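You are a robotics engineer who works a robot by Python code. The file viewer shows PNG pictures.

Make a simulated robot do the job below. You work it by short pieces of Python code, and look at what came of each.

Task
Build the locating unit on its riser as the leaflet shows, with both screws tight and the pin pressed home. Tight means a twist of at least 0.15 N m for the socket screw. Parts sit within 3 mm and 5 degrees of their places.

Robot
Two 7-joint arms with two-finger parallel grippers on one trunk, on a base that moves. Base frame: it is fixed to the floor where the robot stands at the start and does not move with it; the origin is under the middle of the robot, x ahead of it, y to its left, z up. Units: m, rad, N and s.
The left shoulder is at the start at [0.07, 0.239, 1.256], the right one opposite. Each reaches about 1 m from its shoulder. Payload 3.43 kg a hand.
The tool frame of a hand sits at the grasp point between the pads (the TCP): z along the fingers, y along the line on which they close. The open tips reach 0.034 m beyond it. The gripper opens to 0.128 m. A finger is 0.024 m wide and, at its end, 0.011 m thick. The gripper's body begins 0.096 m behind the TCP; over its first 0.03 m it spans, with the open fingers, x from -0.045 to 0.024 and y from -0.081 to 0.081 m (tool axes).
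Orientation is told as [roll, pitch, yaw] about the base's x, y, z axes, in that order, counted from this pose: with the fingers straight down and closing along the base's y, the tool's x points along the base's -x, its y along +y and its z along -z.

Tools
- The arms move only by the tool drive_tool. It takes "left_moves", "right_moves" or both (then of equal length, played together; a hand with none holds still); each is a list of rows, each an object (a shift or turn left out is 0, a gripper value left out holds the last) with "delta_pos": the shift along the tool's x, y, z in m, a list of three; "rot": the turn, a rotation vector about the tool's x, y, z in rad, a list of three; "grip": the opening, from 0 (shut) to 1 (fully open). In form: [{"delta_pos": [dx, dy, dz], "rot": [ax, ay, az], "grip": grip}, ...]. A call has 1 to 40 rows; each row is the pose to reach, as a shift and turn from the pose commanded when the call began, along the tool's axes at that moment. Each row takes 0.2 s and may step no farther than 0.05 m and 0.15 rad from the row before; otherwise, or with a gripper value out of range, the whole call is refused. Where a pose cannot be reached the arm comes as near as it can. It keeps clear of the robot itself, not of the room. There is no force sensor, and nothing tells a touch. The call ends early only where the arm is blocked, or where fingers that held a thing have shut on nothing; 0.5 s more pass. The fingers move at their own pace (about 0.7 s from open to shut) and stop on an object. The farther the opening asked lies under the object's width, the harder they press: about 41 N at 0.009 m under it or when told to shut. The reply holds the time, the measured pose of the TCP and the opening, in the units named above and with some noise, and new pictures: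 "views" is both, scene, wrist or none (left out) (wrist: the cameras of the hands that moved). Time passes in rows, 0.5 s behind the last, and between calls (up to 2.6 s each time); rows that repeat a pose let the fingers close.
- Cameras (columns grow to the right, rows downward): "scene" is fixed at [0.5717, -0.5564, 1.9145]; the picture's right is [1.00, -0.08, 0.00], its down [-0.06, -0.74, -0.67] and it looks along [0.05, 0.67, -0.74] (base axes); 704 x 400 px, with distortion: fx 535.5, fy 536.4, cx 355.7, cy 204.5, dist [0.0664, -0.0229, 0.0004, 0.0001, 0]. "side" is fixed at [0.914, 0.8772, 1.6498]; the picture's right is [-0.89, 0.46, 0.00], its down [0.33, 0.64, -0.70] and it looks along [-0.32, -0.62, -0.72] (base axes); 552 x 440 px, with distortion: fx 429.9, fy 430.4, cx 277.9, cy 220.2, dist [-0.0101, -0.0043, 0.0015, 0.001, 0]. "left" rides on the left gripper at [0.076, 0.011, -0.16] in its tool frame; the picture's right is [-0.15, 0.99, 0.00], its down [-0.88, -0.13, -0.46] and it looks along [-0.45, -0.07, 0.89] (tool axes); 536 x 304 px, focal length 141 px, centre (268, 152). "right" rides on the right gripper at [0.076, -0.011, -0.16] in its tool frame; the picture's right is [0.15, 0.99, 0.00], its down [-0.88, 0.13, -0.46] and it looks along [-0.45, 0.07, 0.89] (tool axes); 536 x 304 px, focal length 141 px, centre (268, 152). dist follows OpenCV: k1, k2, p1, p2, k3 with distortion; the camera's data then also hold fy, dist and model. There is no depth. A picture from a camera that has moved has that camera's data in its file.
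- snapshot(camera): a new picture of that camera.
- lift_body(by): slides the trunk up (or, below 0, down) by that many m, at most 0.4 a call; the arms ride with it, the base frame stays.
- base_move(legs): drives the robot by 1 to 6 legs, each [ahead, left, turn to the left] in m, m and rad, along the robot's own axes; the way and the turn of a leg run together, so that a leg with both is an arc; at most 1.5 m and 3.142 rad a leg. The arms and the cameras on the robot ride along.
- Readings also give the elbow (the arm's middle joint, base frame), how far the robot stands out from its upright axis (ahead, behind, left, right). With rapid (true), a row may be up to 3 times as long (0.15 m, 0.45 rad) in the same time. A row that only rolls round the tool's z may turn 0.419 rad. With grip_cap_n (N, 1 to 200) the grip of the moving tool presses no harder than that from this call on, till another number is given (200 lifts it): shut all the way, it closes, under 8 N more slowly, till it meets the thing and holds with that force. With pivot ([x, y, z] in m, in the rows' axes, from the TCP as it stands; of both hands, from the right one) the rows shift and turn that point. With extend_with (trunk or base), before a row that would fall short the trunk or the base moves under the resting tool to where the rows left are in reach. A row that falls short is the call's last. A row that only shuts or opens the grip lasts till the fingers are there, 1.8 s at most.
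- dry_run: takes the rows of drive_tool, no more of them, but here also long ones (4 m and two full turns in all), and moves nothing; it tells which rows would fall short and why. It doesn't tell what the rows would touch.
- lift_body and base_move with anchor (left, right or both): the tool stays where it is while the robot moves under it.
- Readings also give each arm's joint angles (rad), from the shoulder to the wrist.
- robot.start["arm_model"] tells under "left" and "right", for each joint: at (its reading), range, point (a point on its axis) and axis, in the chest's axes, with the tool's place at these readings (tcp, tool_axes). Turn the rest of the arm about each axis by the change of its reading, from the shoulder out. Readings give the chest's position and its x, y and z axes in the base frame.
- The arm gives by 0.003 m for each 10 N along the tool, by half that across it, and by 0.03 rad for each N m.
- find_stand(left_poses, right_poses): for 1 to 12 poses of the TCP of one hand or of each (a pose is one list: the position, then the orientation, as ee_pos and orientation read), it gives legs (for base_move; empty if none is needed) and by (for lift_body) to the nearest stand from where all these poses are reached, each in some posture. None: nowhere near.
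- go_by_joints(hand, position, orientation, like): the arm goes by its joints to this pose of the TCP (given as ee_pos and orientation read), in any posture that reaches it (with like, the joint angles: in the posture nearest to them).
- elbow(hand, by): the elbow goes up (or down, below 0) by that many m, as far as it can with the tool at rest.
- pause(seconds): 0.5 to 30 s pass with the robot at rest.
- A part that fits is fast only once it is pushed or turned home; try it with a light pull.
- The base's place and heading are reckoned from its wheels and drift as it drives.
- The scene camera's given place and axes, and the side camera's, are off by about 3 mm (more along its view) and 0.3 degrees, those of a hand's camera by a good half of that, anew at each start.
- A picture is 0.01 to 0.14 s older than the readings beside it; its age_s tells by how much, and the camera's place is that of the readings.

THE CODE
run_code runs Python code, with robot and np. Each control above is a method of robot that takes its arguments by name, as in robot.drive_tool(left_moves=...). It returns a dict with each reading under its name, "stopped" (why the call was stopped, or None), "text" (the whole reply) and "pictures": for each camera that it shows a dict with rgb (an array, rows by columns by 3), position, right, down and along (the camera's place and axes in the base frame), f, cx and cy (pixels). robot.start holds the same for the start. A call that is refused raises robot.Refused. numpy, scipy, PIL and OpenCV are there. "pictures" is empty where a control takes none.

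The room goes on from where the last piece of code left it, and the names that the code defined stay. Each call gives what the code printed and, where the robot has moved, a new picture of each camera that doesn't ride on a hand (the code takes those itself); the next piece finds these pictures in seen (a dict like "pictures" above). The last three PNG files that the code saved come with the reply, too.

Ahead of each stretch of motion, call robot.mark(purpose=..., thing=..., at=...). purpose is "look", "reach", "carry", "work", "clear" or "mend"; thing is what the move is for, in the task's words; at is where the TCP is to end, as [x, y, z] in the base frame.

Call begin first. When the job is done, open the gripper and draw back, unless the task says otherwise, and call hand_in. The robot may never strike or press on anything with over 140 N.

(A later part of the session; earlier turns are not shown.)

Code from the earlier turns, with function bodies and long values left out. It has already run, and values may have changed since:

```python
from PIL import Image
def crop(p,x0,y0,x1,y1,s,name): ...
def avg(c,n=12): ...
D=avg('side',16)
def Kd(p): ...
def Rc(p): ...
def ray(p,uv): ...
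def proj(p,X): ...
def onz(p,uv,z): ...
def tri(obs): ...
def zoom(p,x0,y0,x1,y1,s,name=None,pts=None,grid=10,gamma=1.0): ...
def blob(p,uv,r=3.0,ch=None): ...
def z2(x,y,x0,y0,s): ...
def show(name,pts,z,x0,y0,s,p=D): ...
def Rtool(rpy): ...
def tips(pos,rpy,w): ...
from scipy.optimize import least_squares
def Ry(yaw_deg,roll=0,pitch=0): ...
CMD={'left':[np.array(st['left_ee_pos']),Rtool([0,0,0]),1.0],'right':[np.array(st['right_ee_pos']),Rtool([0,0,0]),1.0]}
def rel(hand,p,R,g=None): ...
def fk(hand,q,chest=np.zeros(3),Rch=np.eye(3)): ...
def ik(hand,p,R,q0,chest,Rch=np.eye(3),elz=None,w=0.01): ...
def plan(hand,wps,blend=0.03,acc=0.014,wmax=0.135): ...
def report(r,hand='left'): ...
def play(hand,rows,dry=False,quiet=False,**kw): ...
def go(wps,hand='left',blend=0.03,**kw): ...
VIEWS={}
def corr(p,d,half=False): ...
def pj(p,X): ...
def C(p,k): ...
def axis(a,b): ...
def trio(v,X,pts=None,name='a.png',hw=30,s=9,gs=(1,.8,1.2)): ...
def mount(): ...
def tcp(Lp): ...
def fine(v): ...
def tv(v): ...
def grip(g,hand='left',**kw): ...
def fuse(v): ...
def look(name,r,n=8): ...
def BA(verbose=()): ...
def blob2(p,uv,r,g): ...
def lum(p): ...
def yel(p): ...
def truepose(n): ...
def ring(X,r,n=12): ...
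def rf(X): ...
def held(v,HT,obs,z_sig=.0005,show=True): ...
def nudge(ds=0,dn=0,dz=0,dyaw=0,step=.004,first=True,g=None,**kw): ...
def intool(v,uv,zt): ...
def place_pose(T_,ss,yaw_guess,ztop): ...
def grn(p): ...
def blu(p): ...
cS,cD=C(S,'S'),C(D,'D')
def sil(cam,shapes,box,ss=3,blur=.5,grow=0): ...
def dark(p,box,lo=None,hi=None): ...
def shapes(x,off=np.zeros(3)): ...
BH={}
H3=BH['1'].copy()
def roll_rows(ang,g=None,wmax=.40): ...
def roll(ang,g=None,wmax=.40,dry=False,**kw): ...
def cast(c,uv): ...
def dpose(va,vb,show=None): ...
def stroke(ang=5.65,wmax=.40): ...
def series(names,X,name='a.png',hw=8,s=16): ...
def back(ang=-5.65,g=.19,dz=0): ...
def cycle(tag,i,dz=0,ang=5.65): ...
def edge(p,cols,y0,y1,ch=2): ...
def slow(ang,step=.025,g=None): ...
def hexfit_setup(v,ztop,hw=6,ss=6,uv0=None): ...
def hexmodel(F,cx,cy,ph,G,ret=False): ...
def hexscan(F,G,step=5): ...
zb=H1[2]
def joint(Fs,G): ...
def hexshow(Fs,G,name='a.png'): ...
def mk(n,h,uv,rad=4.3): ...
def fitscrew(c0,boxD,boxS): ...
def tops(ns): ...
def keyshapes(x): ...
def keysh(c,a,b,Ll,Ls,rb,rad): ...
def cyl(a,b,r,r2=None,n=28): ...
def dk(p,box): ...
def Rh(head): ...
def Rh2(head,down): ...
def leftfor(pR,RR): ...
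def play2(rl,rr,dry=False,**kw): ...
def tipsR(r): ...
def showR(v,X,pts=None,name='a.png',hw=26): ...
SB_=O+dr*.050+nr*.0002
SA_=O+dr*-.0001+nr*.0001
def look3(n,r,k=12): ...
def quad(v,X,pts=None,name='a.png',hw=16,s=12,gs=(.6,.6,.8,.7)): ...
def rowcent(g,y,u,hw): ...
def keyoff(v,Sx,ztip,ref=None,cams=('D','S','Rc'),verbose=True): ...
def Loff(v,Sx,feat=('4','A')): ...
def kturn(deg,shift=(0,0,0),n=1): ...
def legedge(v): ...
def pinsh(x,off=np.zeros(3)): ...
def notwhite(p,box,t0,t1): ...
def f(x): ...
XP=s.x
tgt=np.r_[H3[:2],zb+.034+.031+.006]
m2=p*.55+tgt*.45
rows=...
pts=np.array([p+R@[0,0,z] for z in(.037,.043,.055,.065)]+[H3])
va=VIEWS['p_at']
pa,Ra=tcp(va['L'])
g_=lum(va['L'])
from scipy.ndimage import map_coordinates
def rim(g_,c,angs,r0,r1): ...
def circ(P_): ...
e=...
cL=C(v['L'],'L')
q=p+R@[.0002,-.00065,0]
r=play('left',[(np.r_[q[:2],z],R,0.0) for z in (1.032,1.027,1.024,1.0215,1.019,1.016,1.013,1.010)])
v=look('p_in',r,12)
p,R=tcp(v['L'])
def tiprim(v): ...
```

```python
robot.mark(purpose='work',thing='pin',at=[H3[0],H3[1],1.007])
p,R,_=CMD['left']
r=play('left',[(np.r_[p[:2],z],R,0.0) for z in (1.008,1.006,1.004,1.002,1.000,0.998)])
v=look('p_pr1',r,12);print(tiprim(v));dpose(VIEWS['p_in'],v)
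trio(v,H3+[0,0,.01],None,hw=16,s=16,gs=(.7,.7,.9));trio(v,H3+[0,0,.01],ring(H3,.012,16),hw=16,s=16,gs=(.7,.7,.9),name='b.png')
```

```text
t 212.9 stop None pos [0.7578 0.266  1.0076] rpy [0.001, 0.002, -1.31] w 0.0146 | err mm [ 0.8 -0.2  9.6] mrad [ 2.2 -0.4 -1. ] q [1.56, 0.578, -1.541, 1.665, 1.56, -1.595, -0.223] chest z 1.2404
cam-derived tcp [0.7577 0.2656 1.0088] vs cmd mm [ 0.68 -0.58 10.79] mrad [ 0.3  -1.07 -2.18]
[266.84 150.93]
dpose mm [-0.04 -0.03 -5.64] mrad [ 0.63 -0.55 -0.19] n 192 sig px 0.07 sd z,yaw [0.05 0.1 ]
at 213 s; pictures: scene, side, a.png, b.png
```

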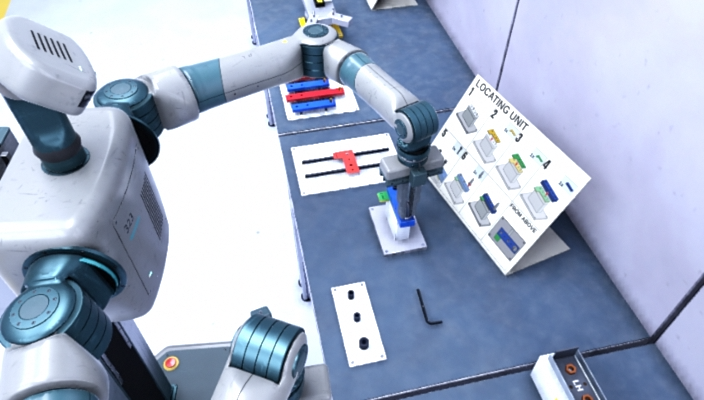

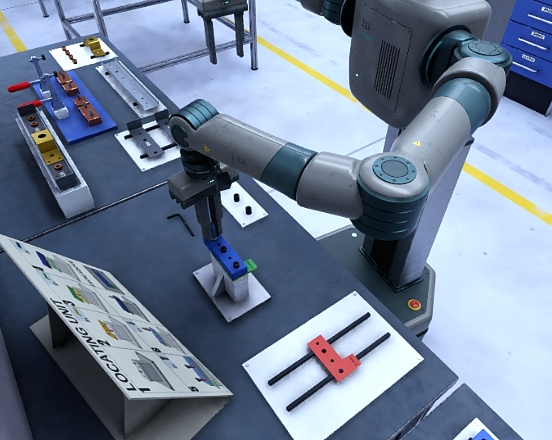

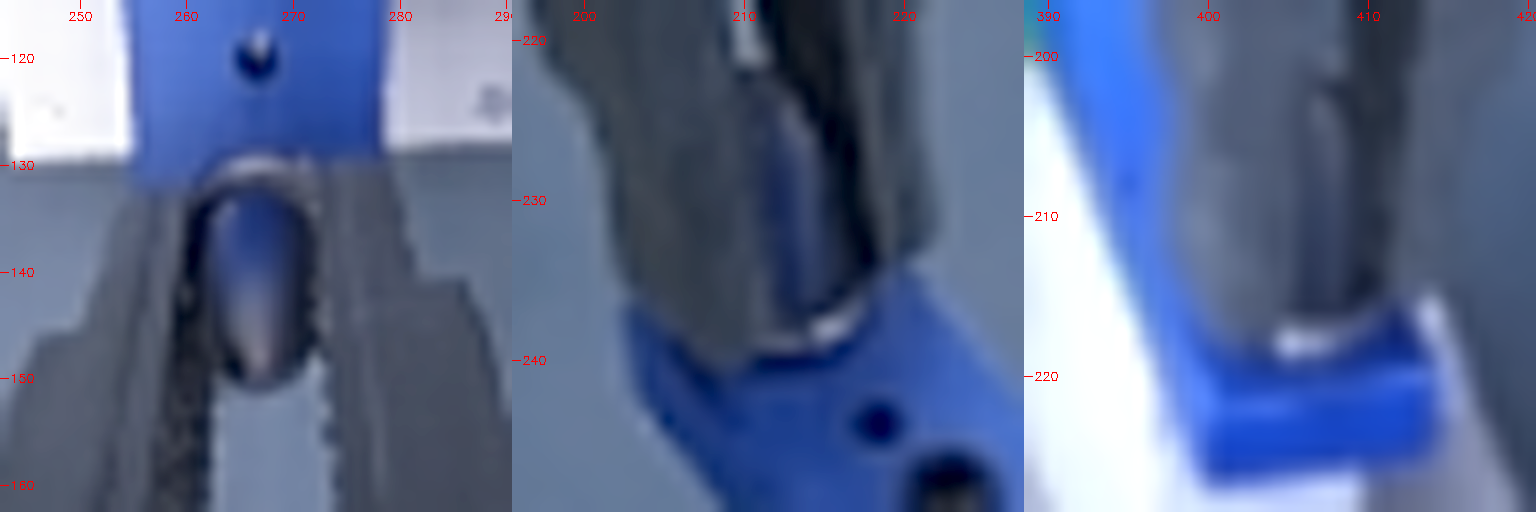

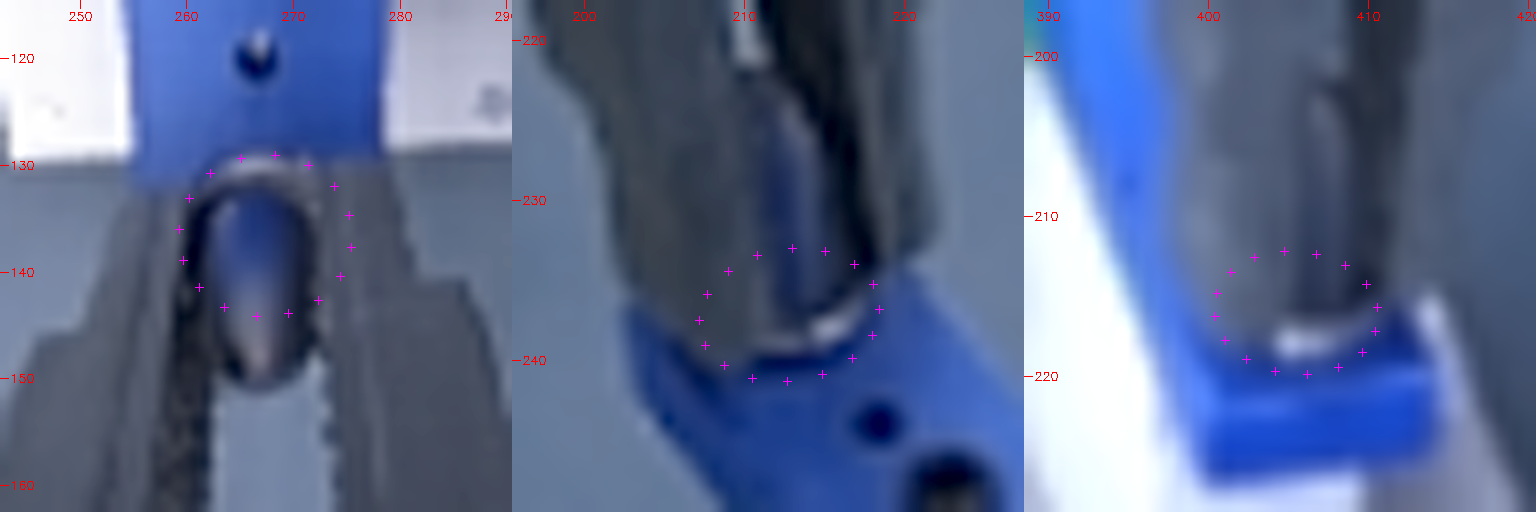

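```python
p,R,_=CMD['left']
r=play('left',[(np.r_[p[:2],z],R,0.0) for z in (0.996,0.994,0.992)])
v=look('p_pr2',r,12);print(tiprim(v));dpose(VIEWS['p_pr1'],v)
trio(v,H3+[0,0,.01],ring(H3,.012,16),hw=16,s=16,gs=(.7,.7,.9))
```

```text
t 213.6 stop None pos [0.7577 0.266  1.0075] rpy [0.003, 0.002, -1.31] w 0.0146 | err mm [ 0.7 -0.2 15.5] mrad [ 2.7 -2.4 -1. ] q [1.559, 0.578, -1.539, 1.662, 1.559, -1.595, -0.227] chest z 1.2413
cam-derived tcp [0.7576 0.2656 1.0087] vs cmd mm [ 0.58 -0.59 16.7 ] mrad [ 0.25 -2.31 -2.15]
[266.86 150.94]
dpose mm [-0.1  -0.   -0.15] mrad [-0.05 -1.64 -0.12] n 193 sig px 0.027 sd z,yaw [0.02 0.03]
at 214 s; pictures: scene, side, a.png
```

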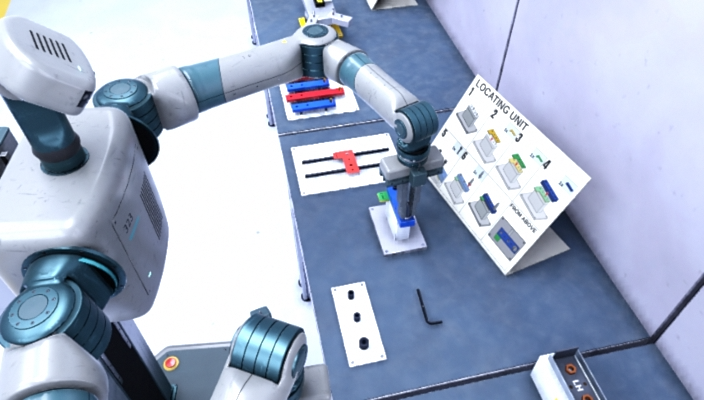

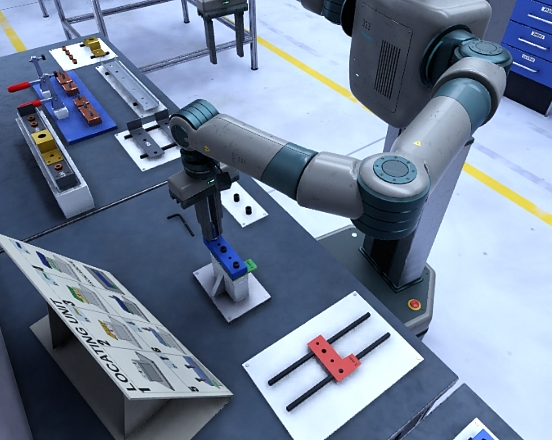

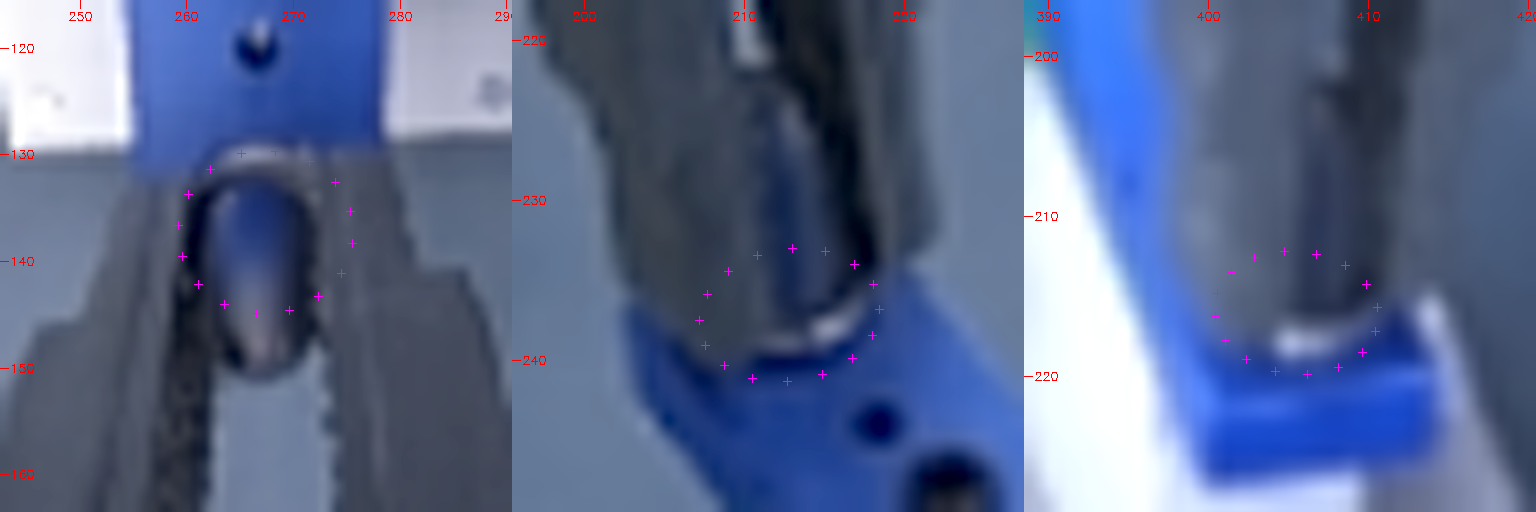

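```python
data=[]
for c,k in((cD,'D'),(cS,'S')):
    u,w=pj(c,np.r_[XP[:2],.863]).round().astype(int);box=(u-7,w-(6 if k=='D' else 9),u+8,w+9);data.append((c,dark(v[k],box),box))
s=least_squares(lambda x:np.concatenate([(sil(c,[cyl([x[0],x[1],.853],[x[0],x[1],x[2]],x[3])],b,grow=-.25*i)-d).ravel() for i,(c,d,b) in enumerate(data)]),[XP[0],XP[1],.872,.011],x_scale=.001);print('empty sleeve',(s.x*1e3).round(1))
print('tcp at grip',tcp(VIEWS['p_grip']['L'])[0][2],'tcp now',tcp(v['L0'])[0][2],'block top',zb)
p,R,_=CMD['left']
r=play('left',[(np.r_[p[:2],z],R,0.0) for z in (0.998,1.005,1.009,1.0115)])
v=look('p_pull',r,12);print(tiprim(v));dpose(VIEWS['p_pr2'],v)
trio(v,H3+[0,0,.01],None,hw=16,s=16,gs=(.7,.7,.9))
```

```text
empty sleeve [636.6   2.2 875.3  10.9]
tcp at grip 0.9176690985058844 tcp now 1.008702113105319 block top 0.9647867991816486
t 214.6 stop None pos [0.7578 0.266  1.0075] rpy [-0.001, 0.002, -1.31] w 0.0146 | err mm [ 0.8 -0.2 -4. ] mrad [ 1.7  1.5 -1. ] q [1.574, 0.581, -1.553, 1.674, 1.574, -1.588, -0.218] chest z 1.2394
cam-derived tcp [0.7581 0.265  1.0086] vs cmd mm [ 1.08 -1.25 -2.86] mrad [-0.69  1.23 -2.69]
[266.87 151.03]
dpose mm [ 0.11 -0.   -0.06] mrad [-1.05  3.89 -0.18] n 180 sig px 0.033 sd z,yaw [0.02 0.04]
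at 215 s; pictures: scene, side, a.png
```

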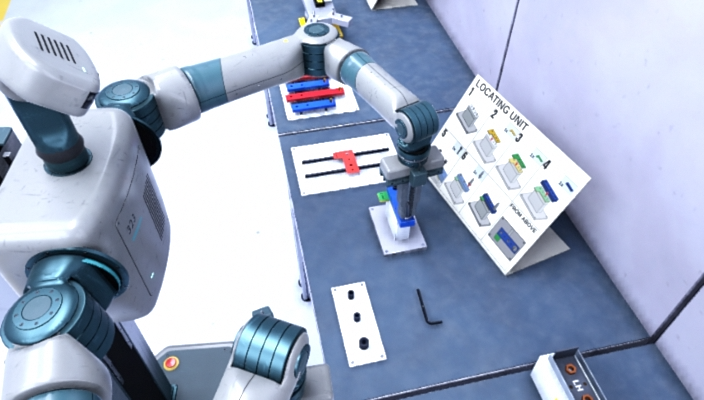

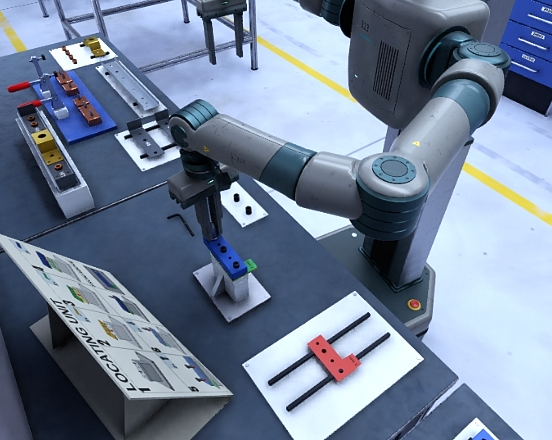

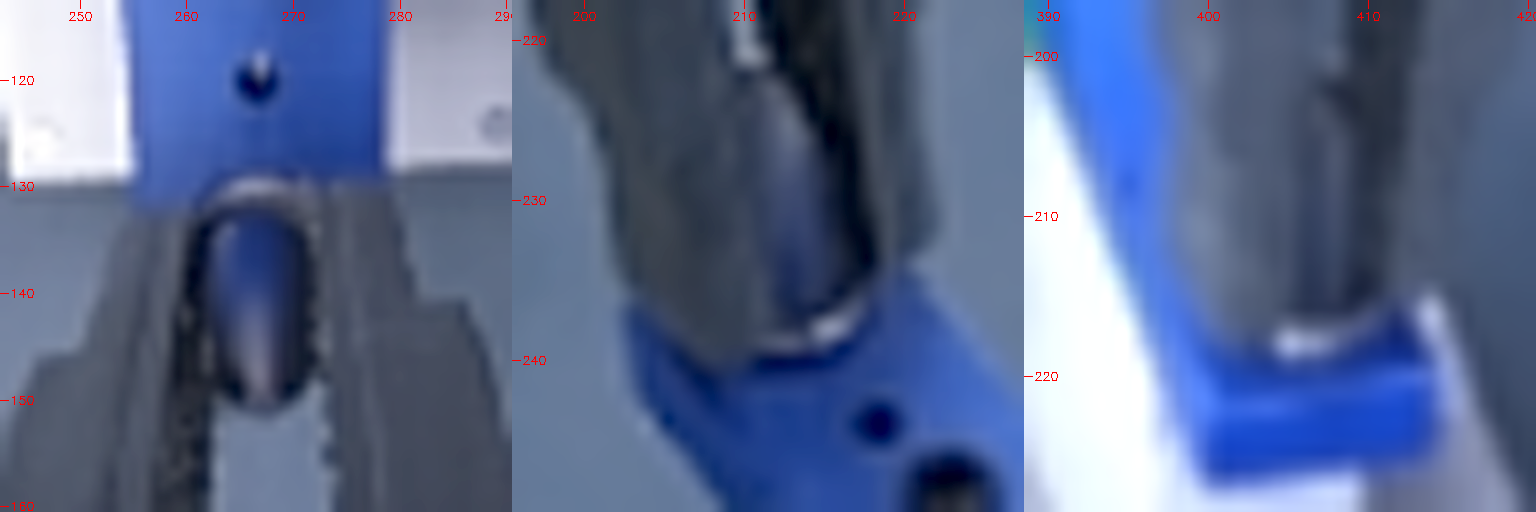

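```python
p,R,_=CMD['left'];p=np.r_[p[:2],1.0085]
robot.mark(purpose='clear',thing='pin',at=[.60,.36,1.15])
r=play('left',[(p,R,0.0),(p,R,.42)])
v=look('p_rel',r,16)
pts=np.vstack([ring(H3,.0118,16),H3+[0,0,.9206-.8753]])
trio(v,H3+[0,0,.018],None,hw=16,s=16,gs=(.7,.7,.9));trio(v,H3+[0,0,.018],pts,hw=16,s=16,gs=(.7,.7,.9),name='b.png')
P0=np.r_[XP[0],.003,.8753];va=VIEWS['p_at']
trio(va,P0+[0,0,.018],np.vstack([ring(P0,.0118,16),P0+[0,0,.9206-.8753]]),hw=16,s=16,gs=(.7,.7,.9),name='c.png')
```

```text
t 215.5 stop None pos [0.7566 0.2671 1.0086] rpy [-0.001, 0.002, -1.31] w 0.0537 | err mm [-0.4  0.9  0.1] mrad [ 1.7  1.5 -1. ] q [1.573, 0.581, -1.553, 1.672, 1.573, -1.588, -0.22] chest z 1.2404
cam-derived tcp [0.7573 0.2654 1.0086] vs cmd mm [ 0.25 -0.75  0.14] mrad [ 0.52  1.97 -2.82]
at 216 s; pictures: scene, side, a.png, b.png, c.png
```

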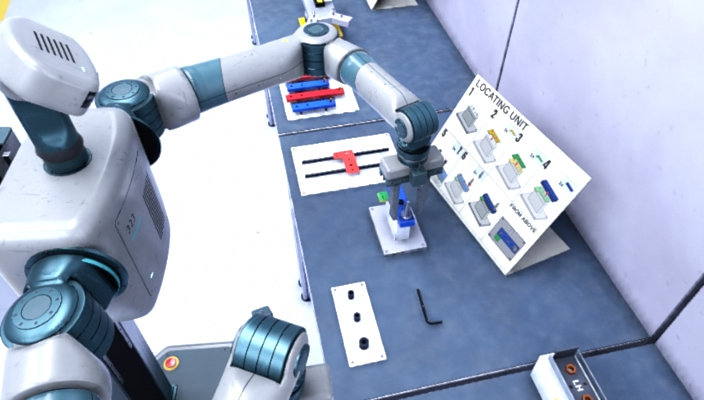

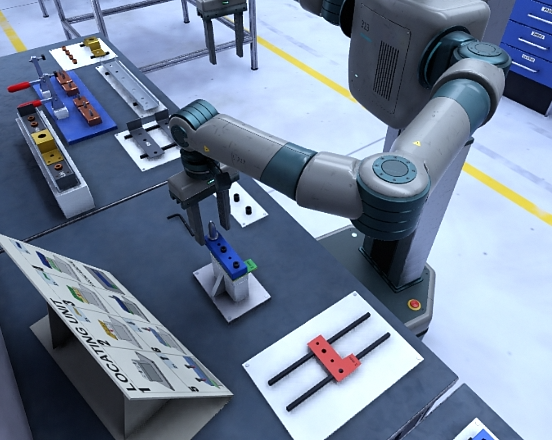

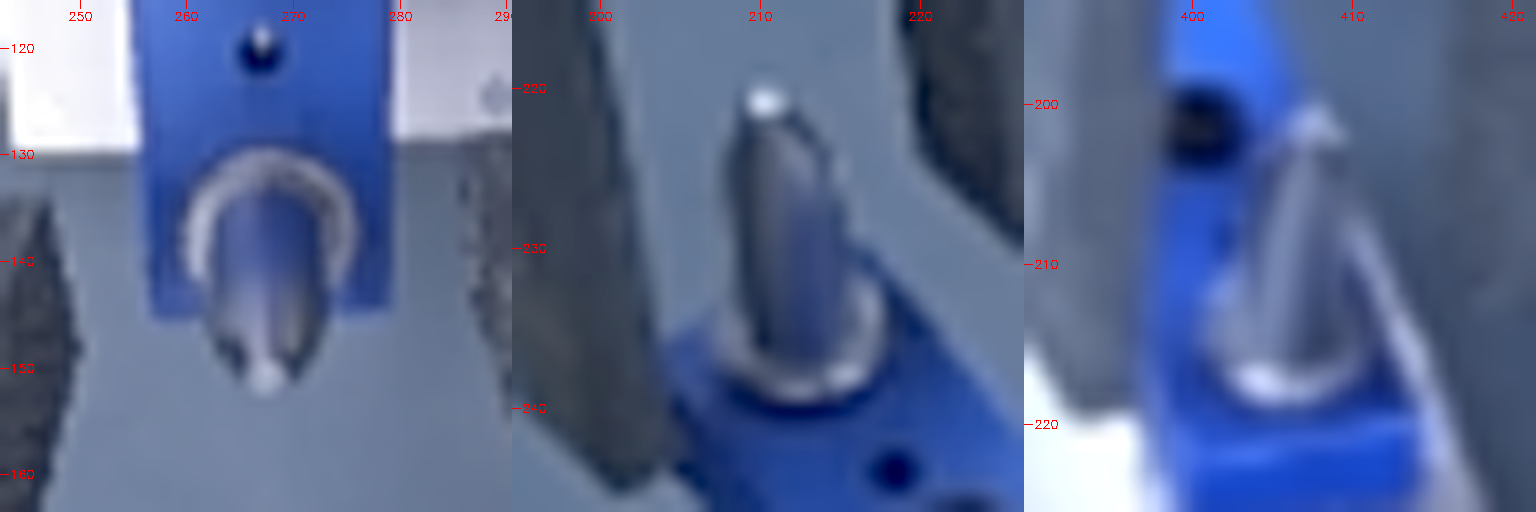

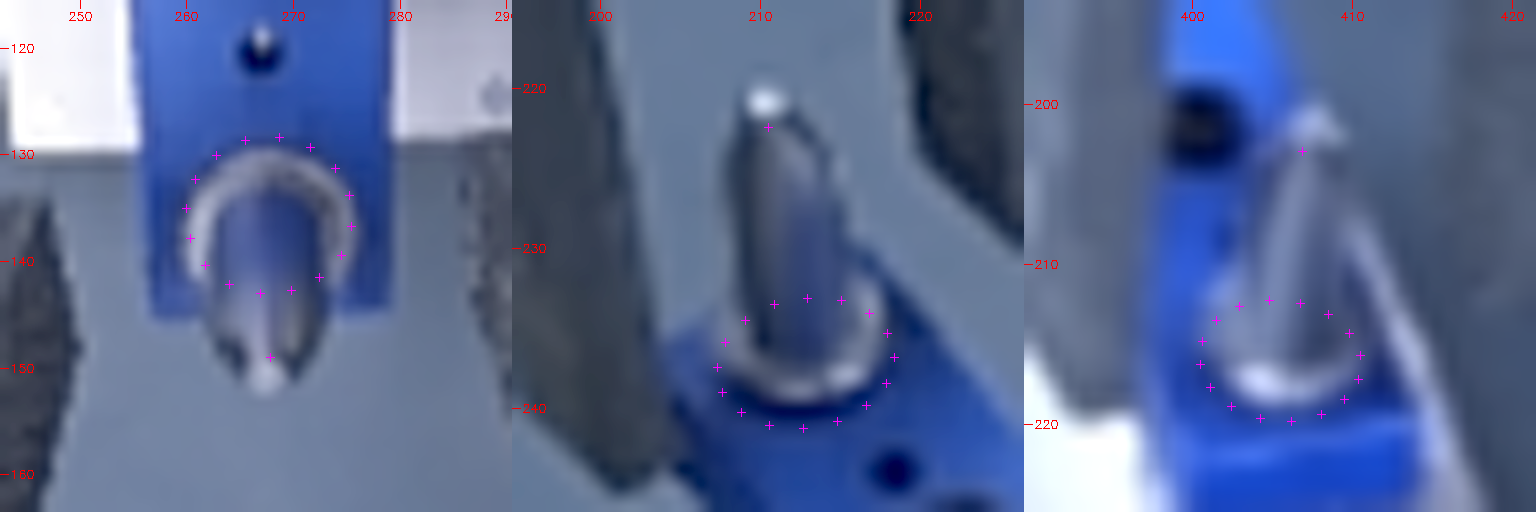

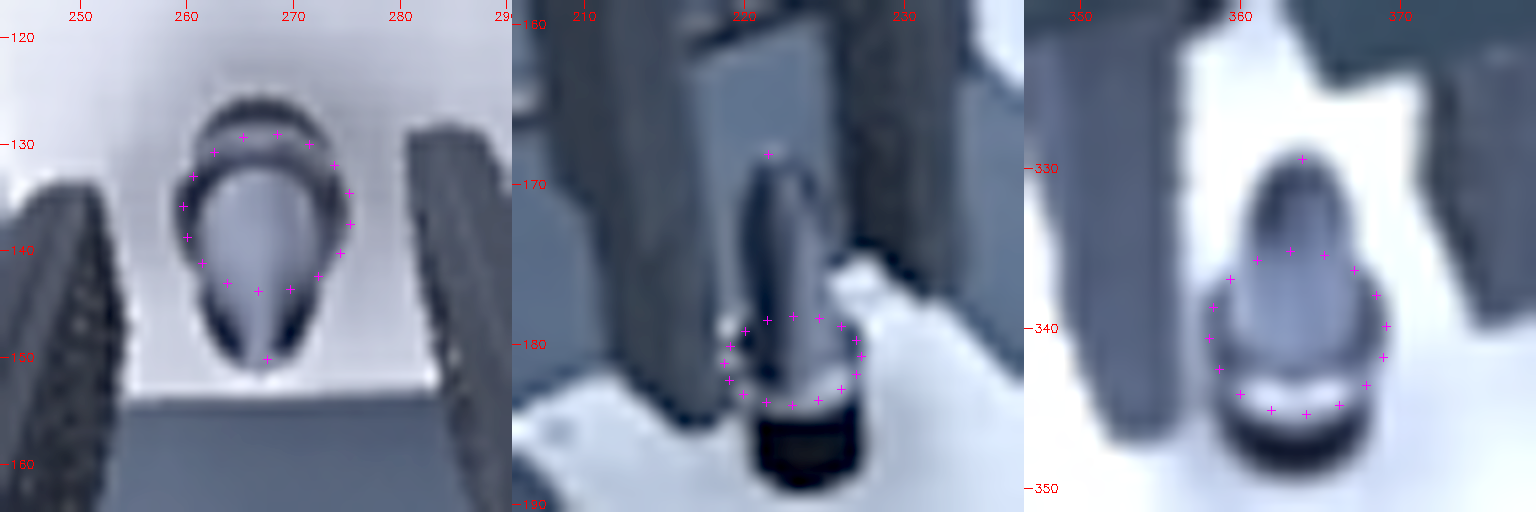

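```python
p,R,_=CMD['left']
r=go([(p+[0,0,.075],None,.6,.025),([.58,.38,1.15],None,1.0,.04)],blend=.02)
v=look('end',r,16)
pts=np.array([np.r_[SA_[:2],zb+.007],np.r_[SB_[:2],zb+.007],BH['2'],BH['4'],H3+[0,0,.0503]])
a=np.hstack([zoom(v['D'],185,210,275,325,8,pts=proj(cD,pts),gamma=.7),zoom(v['S'],360,175,432,267,10,pts=proj(cS,pts),gamma=1.1)]);Image.fromarray(a).save('a.png')
Image.fromarray(np.hstack([D['rgb'],v['D']['rgb'],np.clip(abs(D['f32']-v['D']['f32'])*3,0,255).astype(np.uint8)])).save('b.png')
print('pin tip',rf(tri([(cD,(210.3,220.9)),(cS,(407.8,201.2))])[0]))
```

```text
t 218.2 stop None pos [0.5797 0.3813 1.1511] rpy [0.0, 0.001, -1.308] w 0.1259 | err mm [-0.3  1.3  1.1] mrad [1.  0.3 1. ] q [1.805, 0.99, -1.407, 2.204, 1.89, -1.778, -0.051] chest z 1.2429
cam-derived tcp [0.5795 0.3804 1.1493] vs cmd mm [-0.49  0.37 -0.66] mrad [ 0.61  2.   -2.08]
pin tip [93.75  0.97 75.97]
at 218 s; pictures: scene, side, a.png, b.png
```

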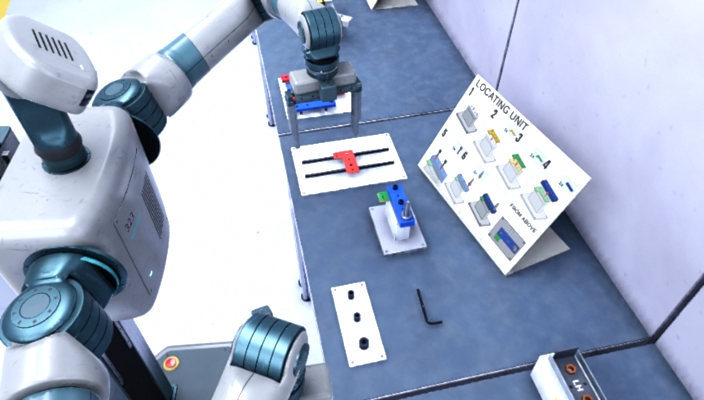

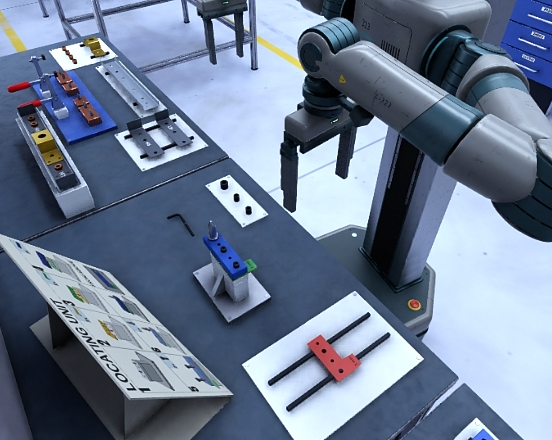

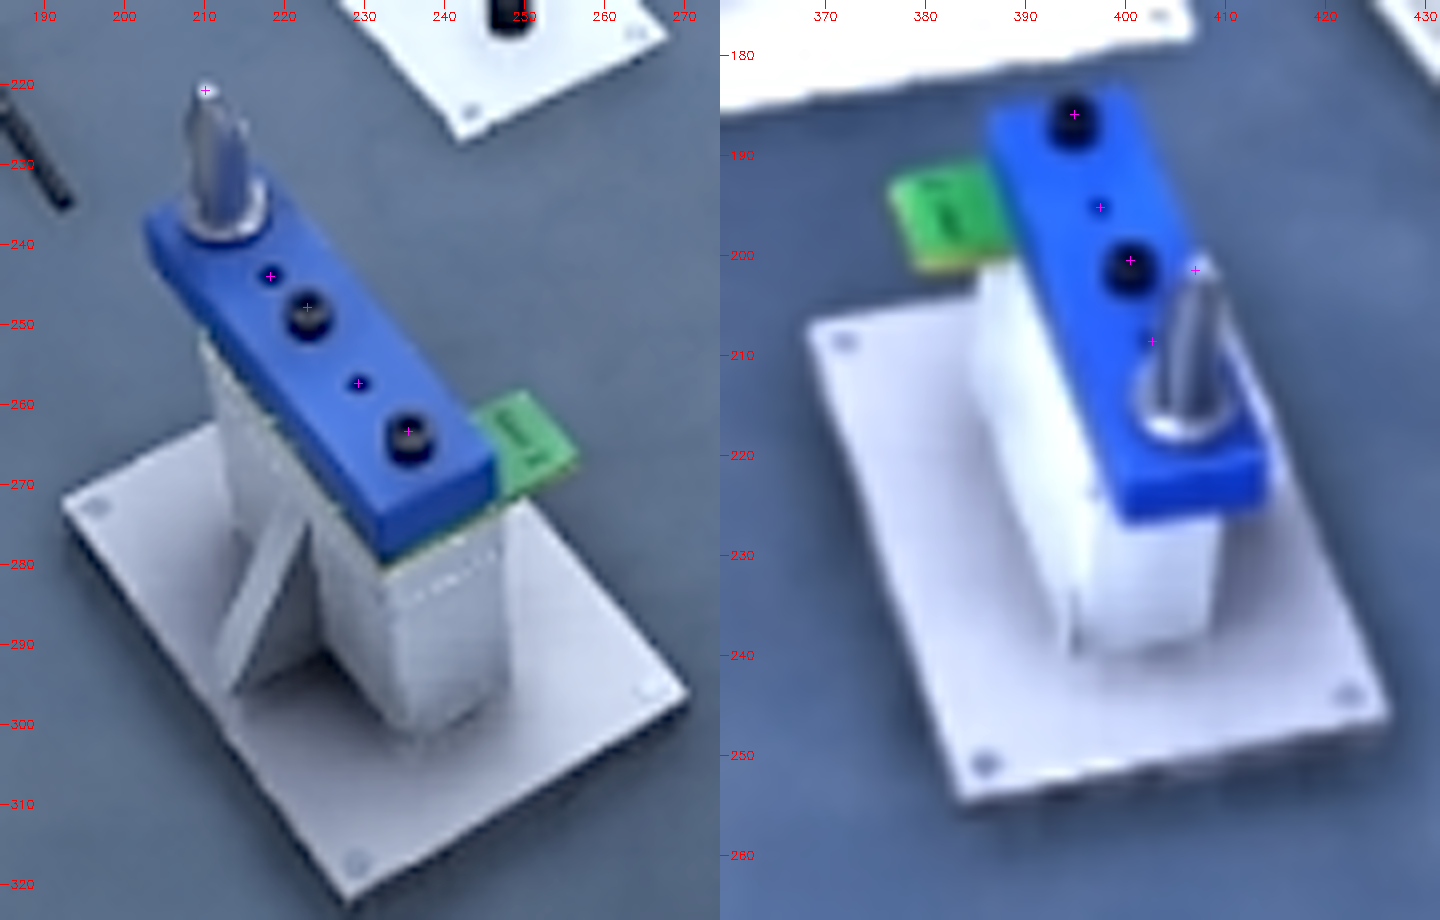

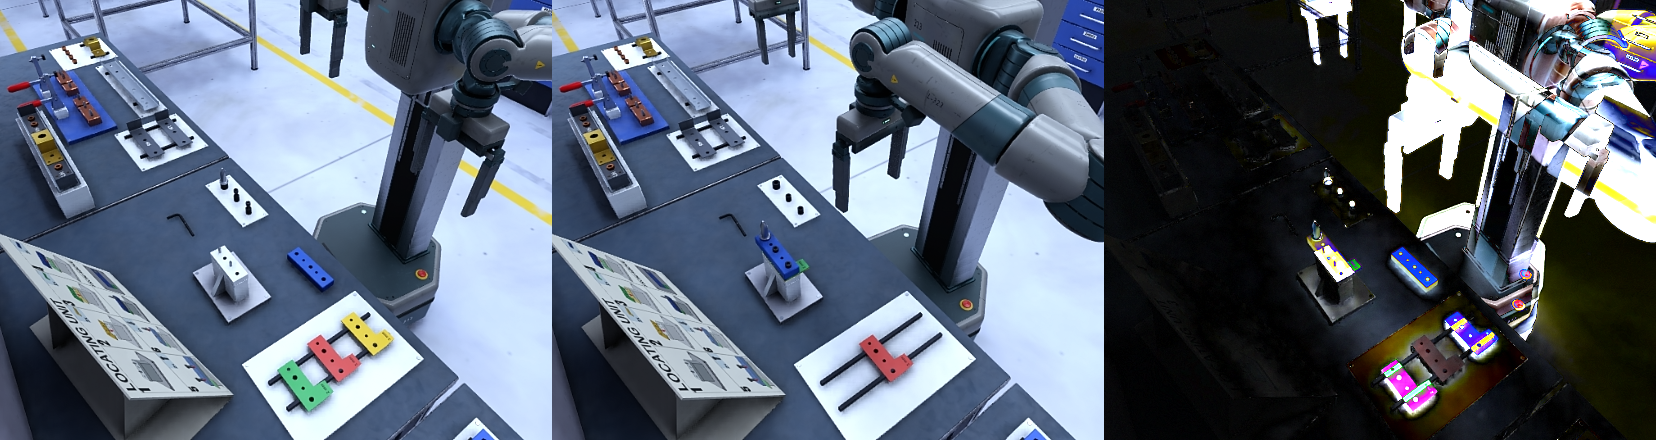

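Request:
hand_in()

```text
Handed in.
```

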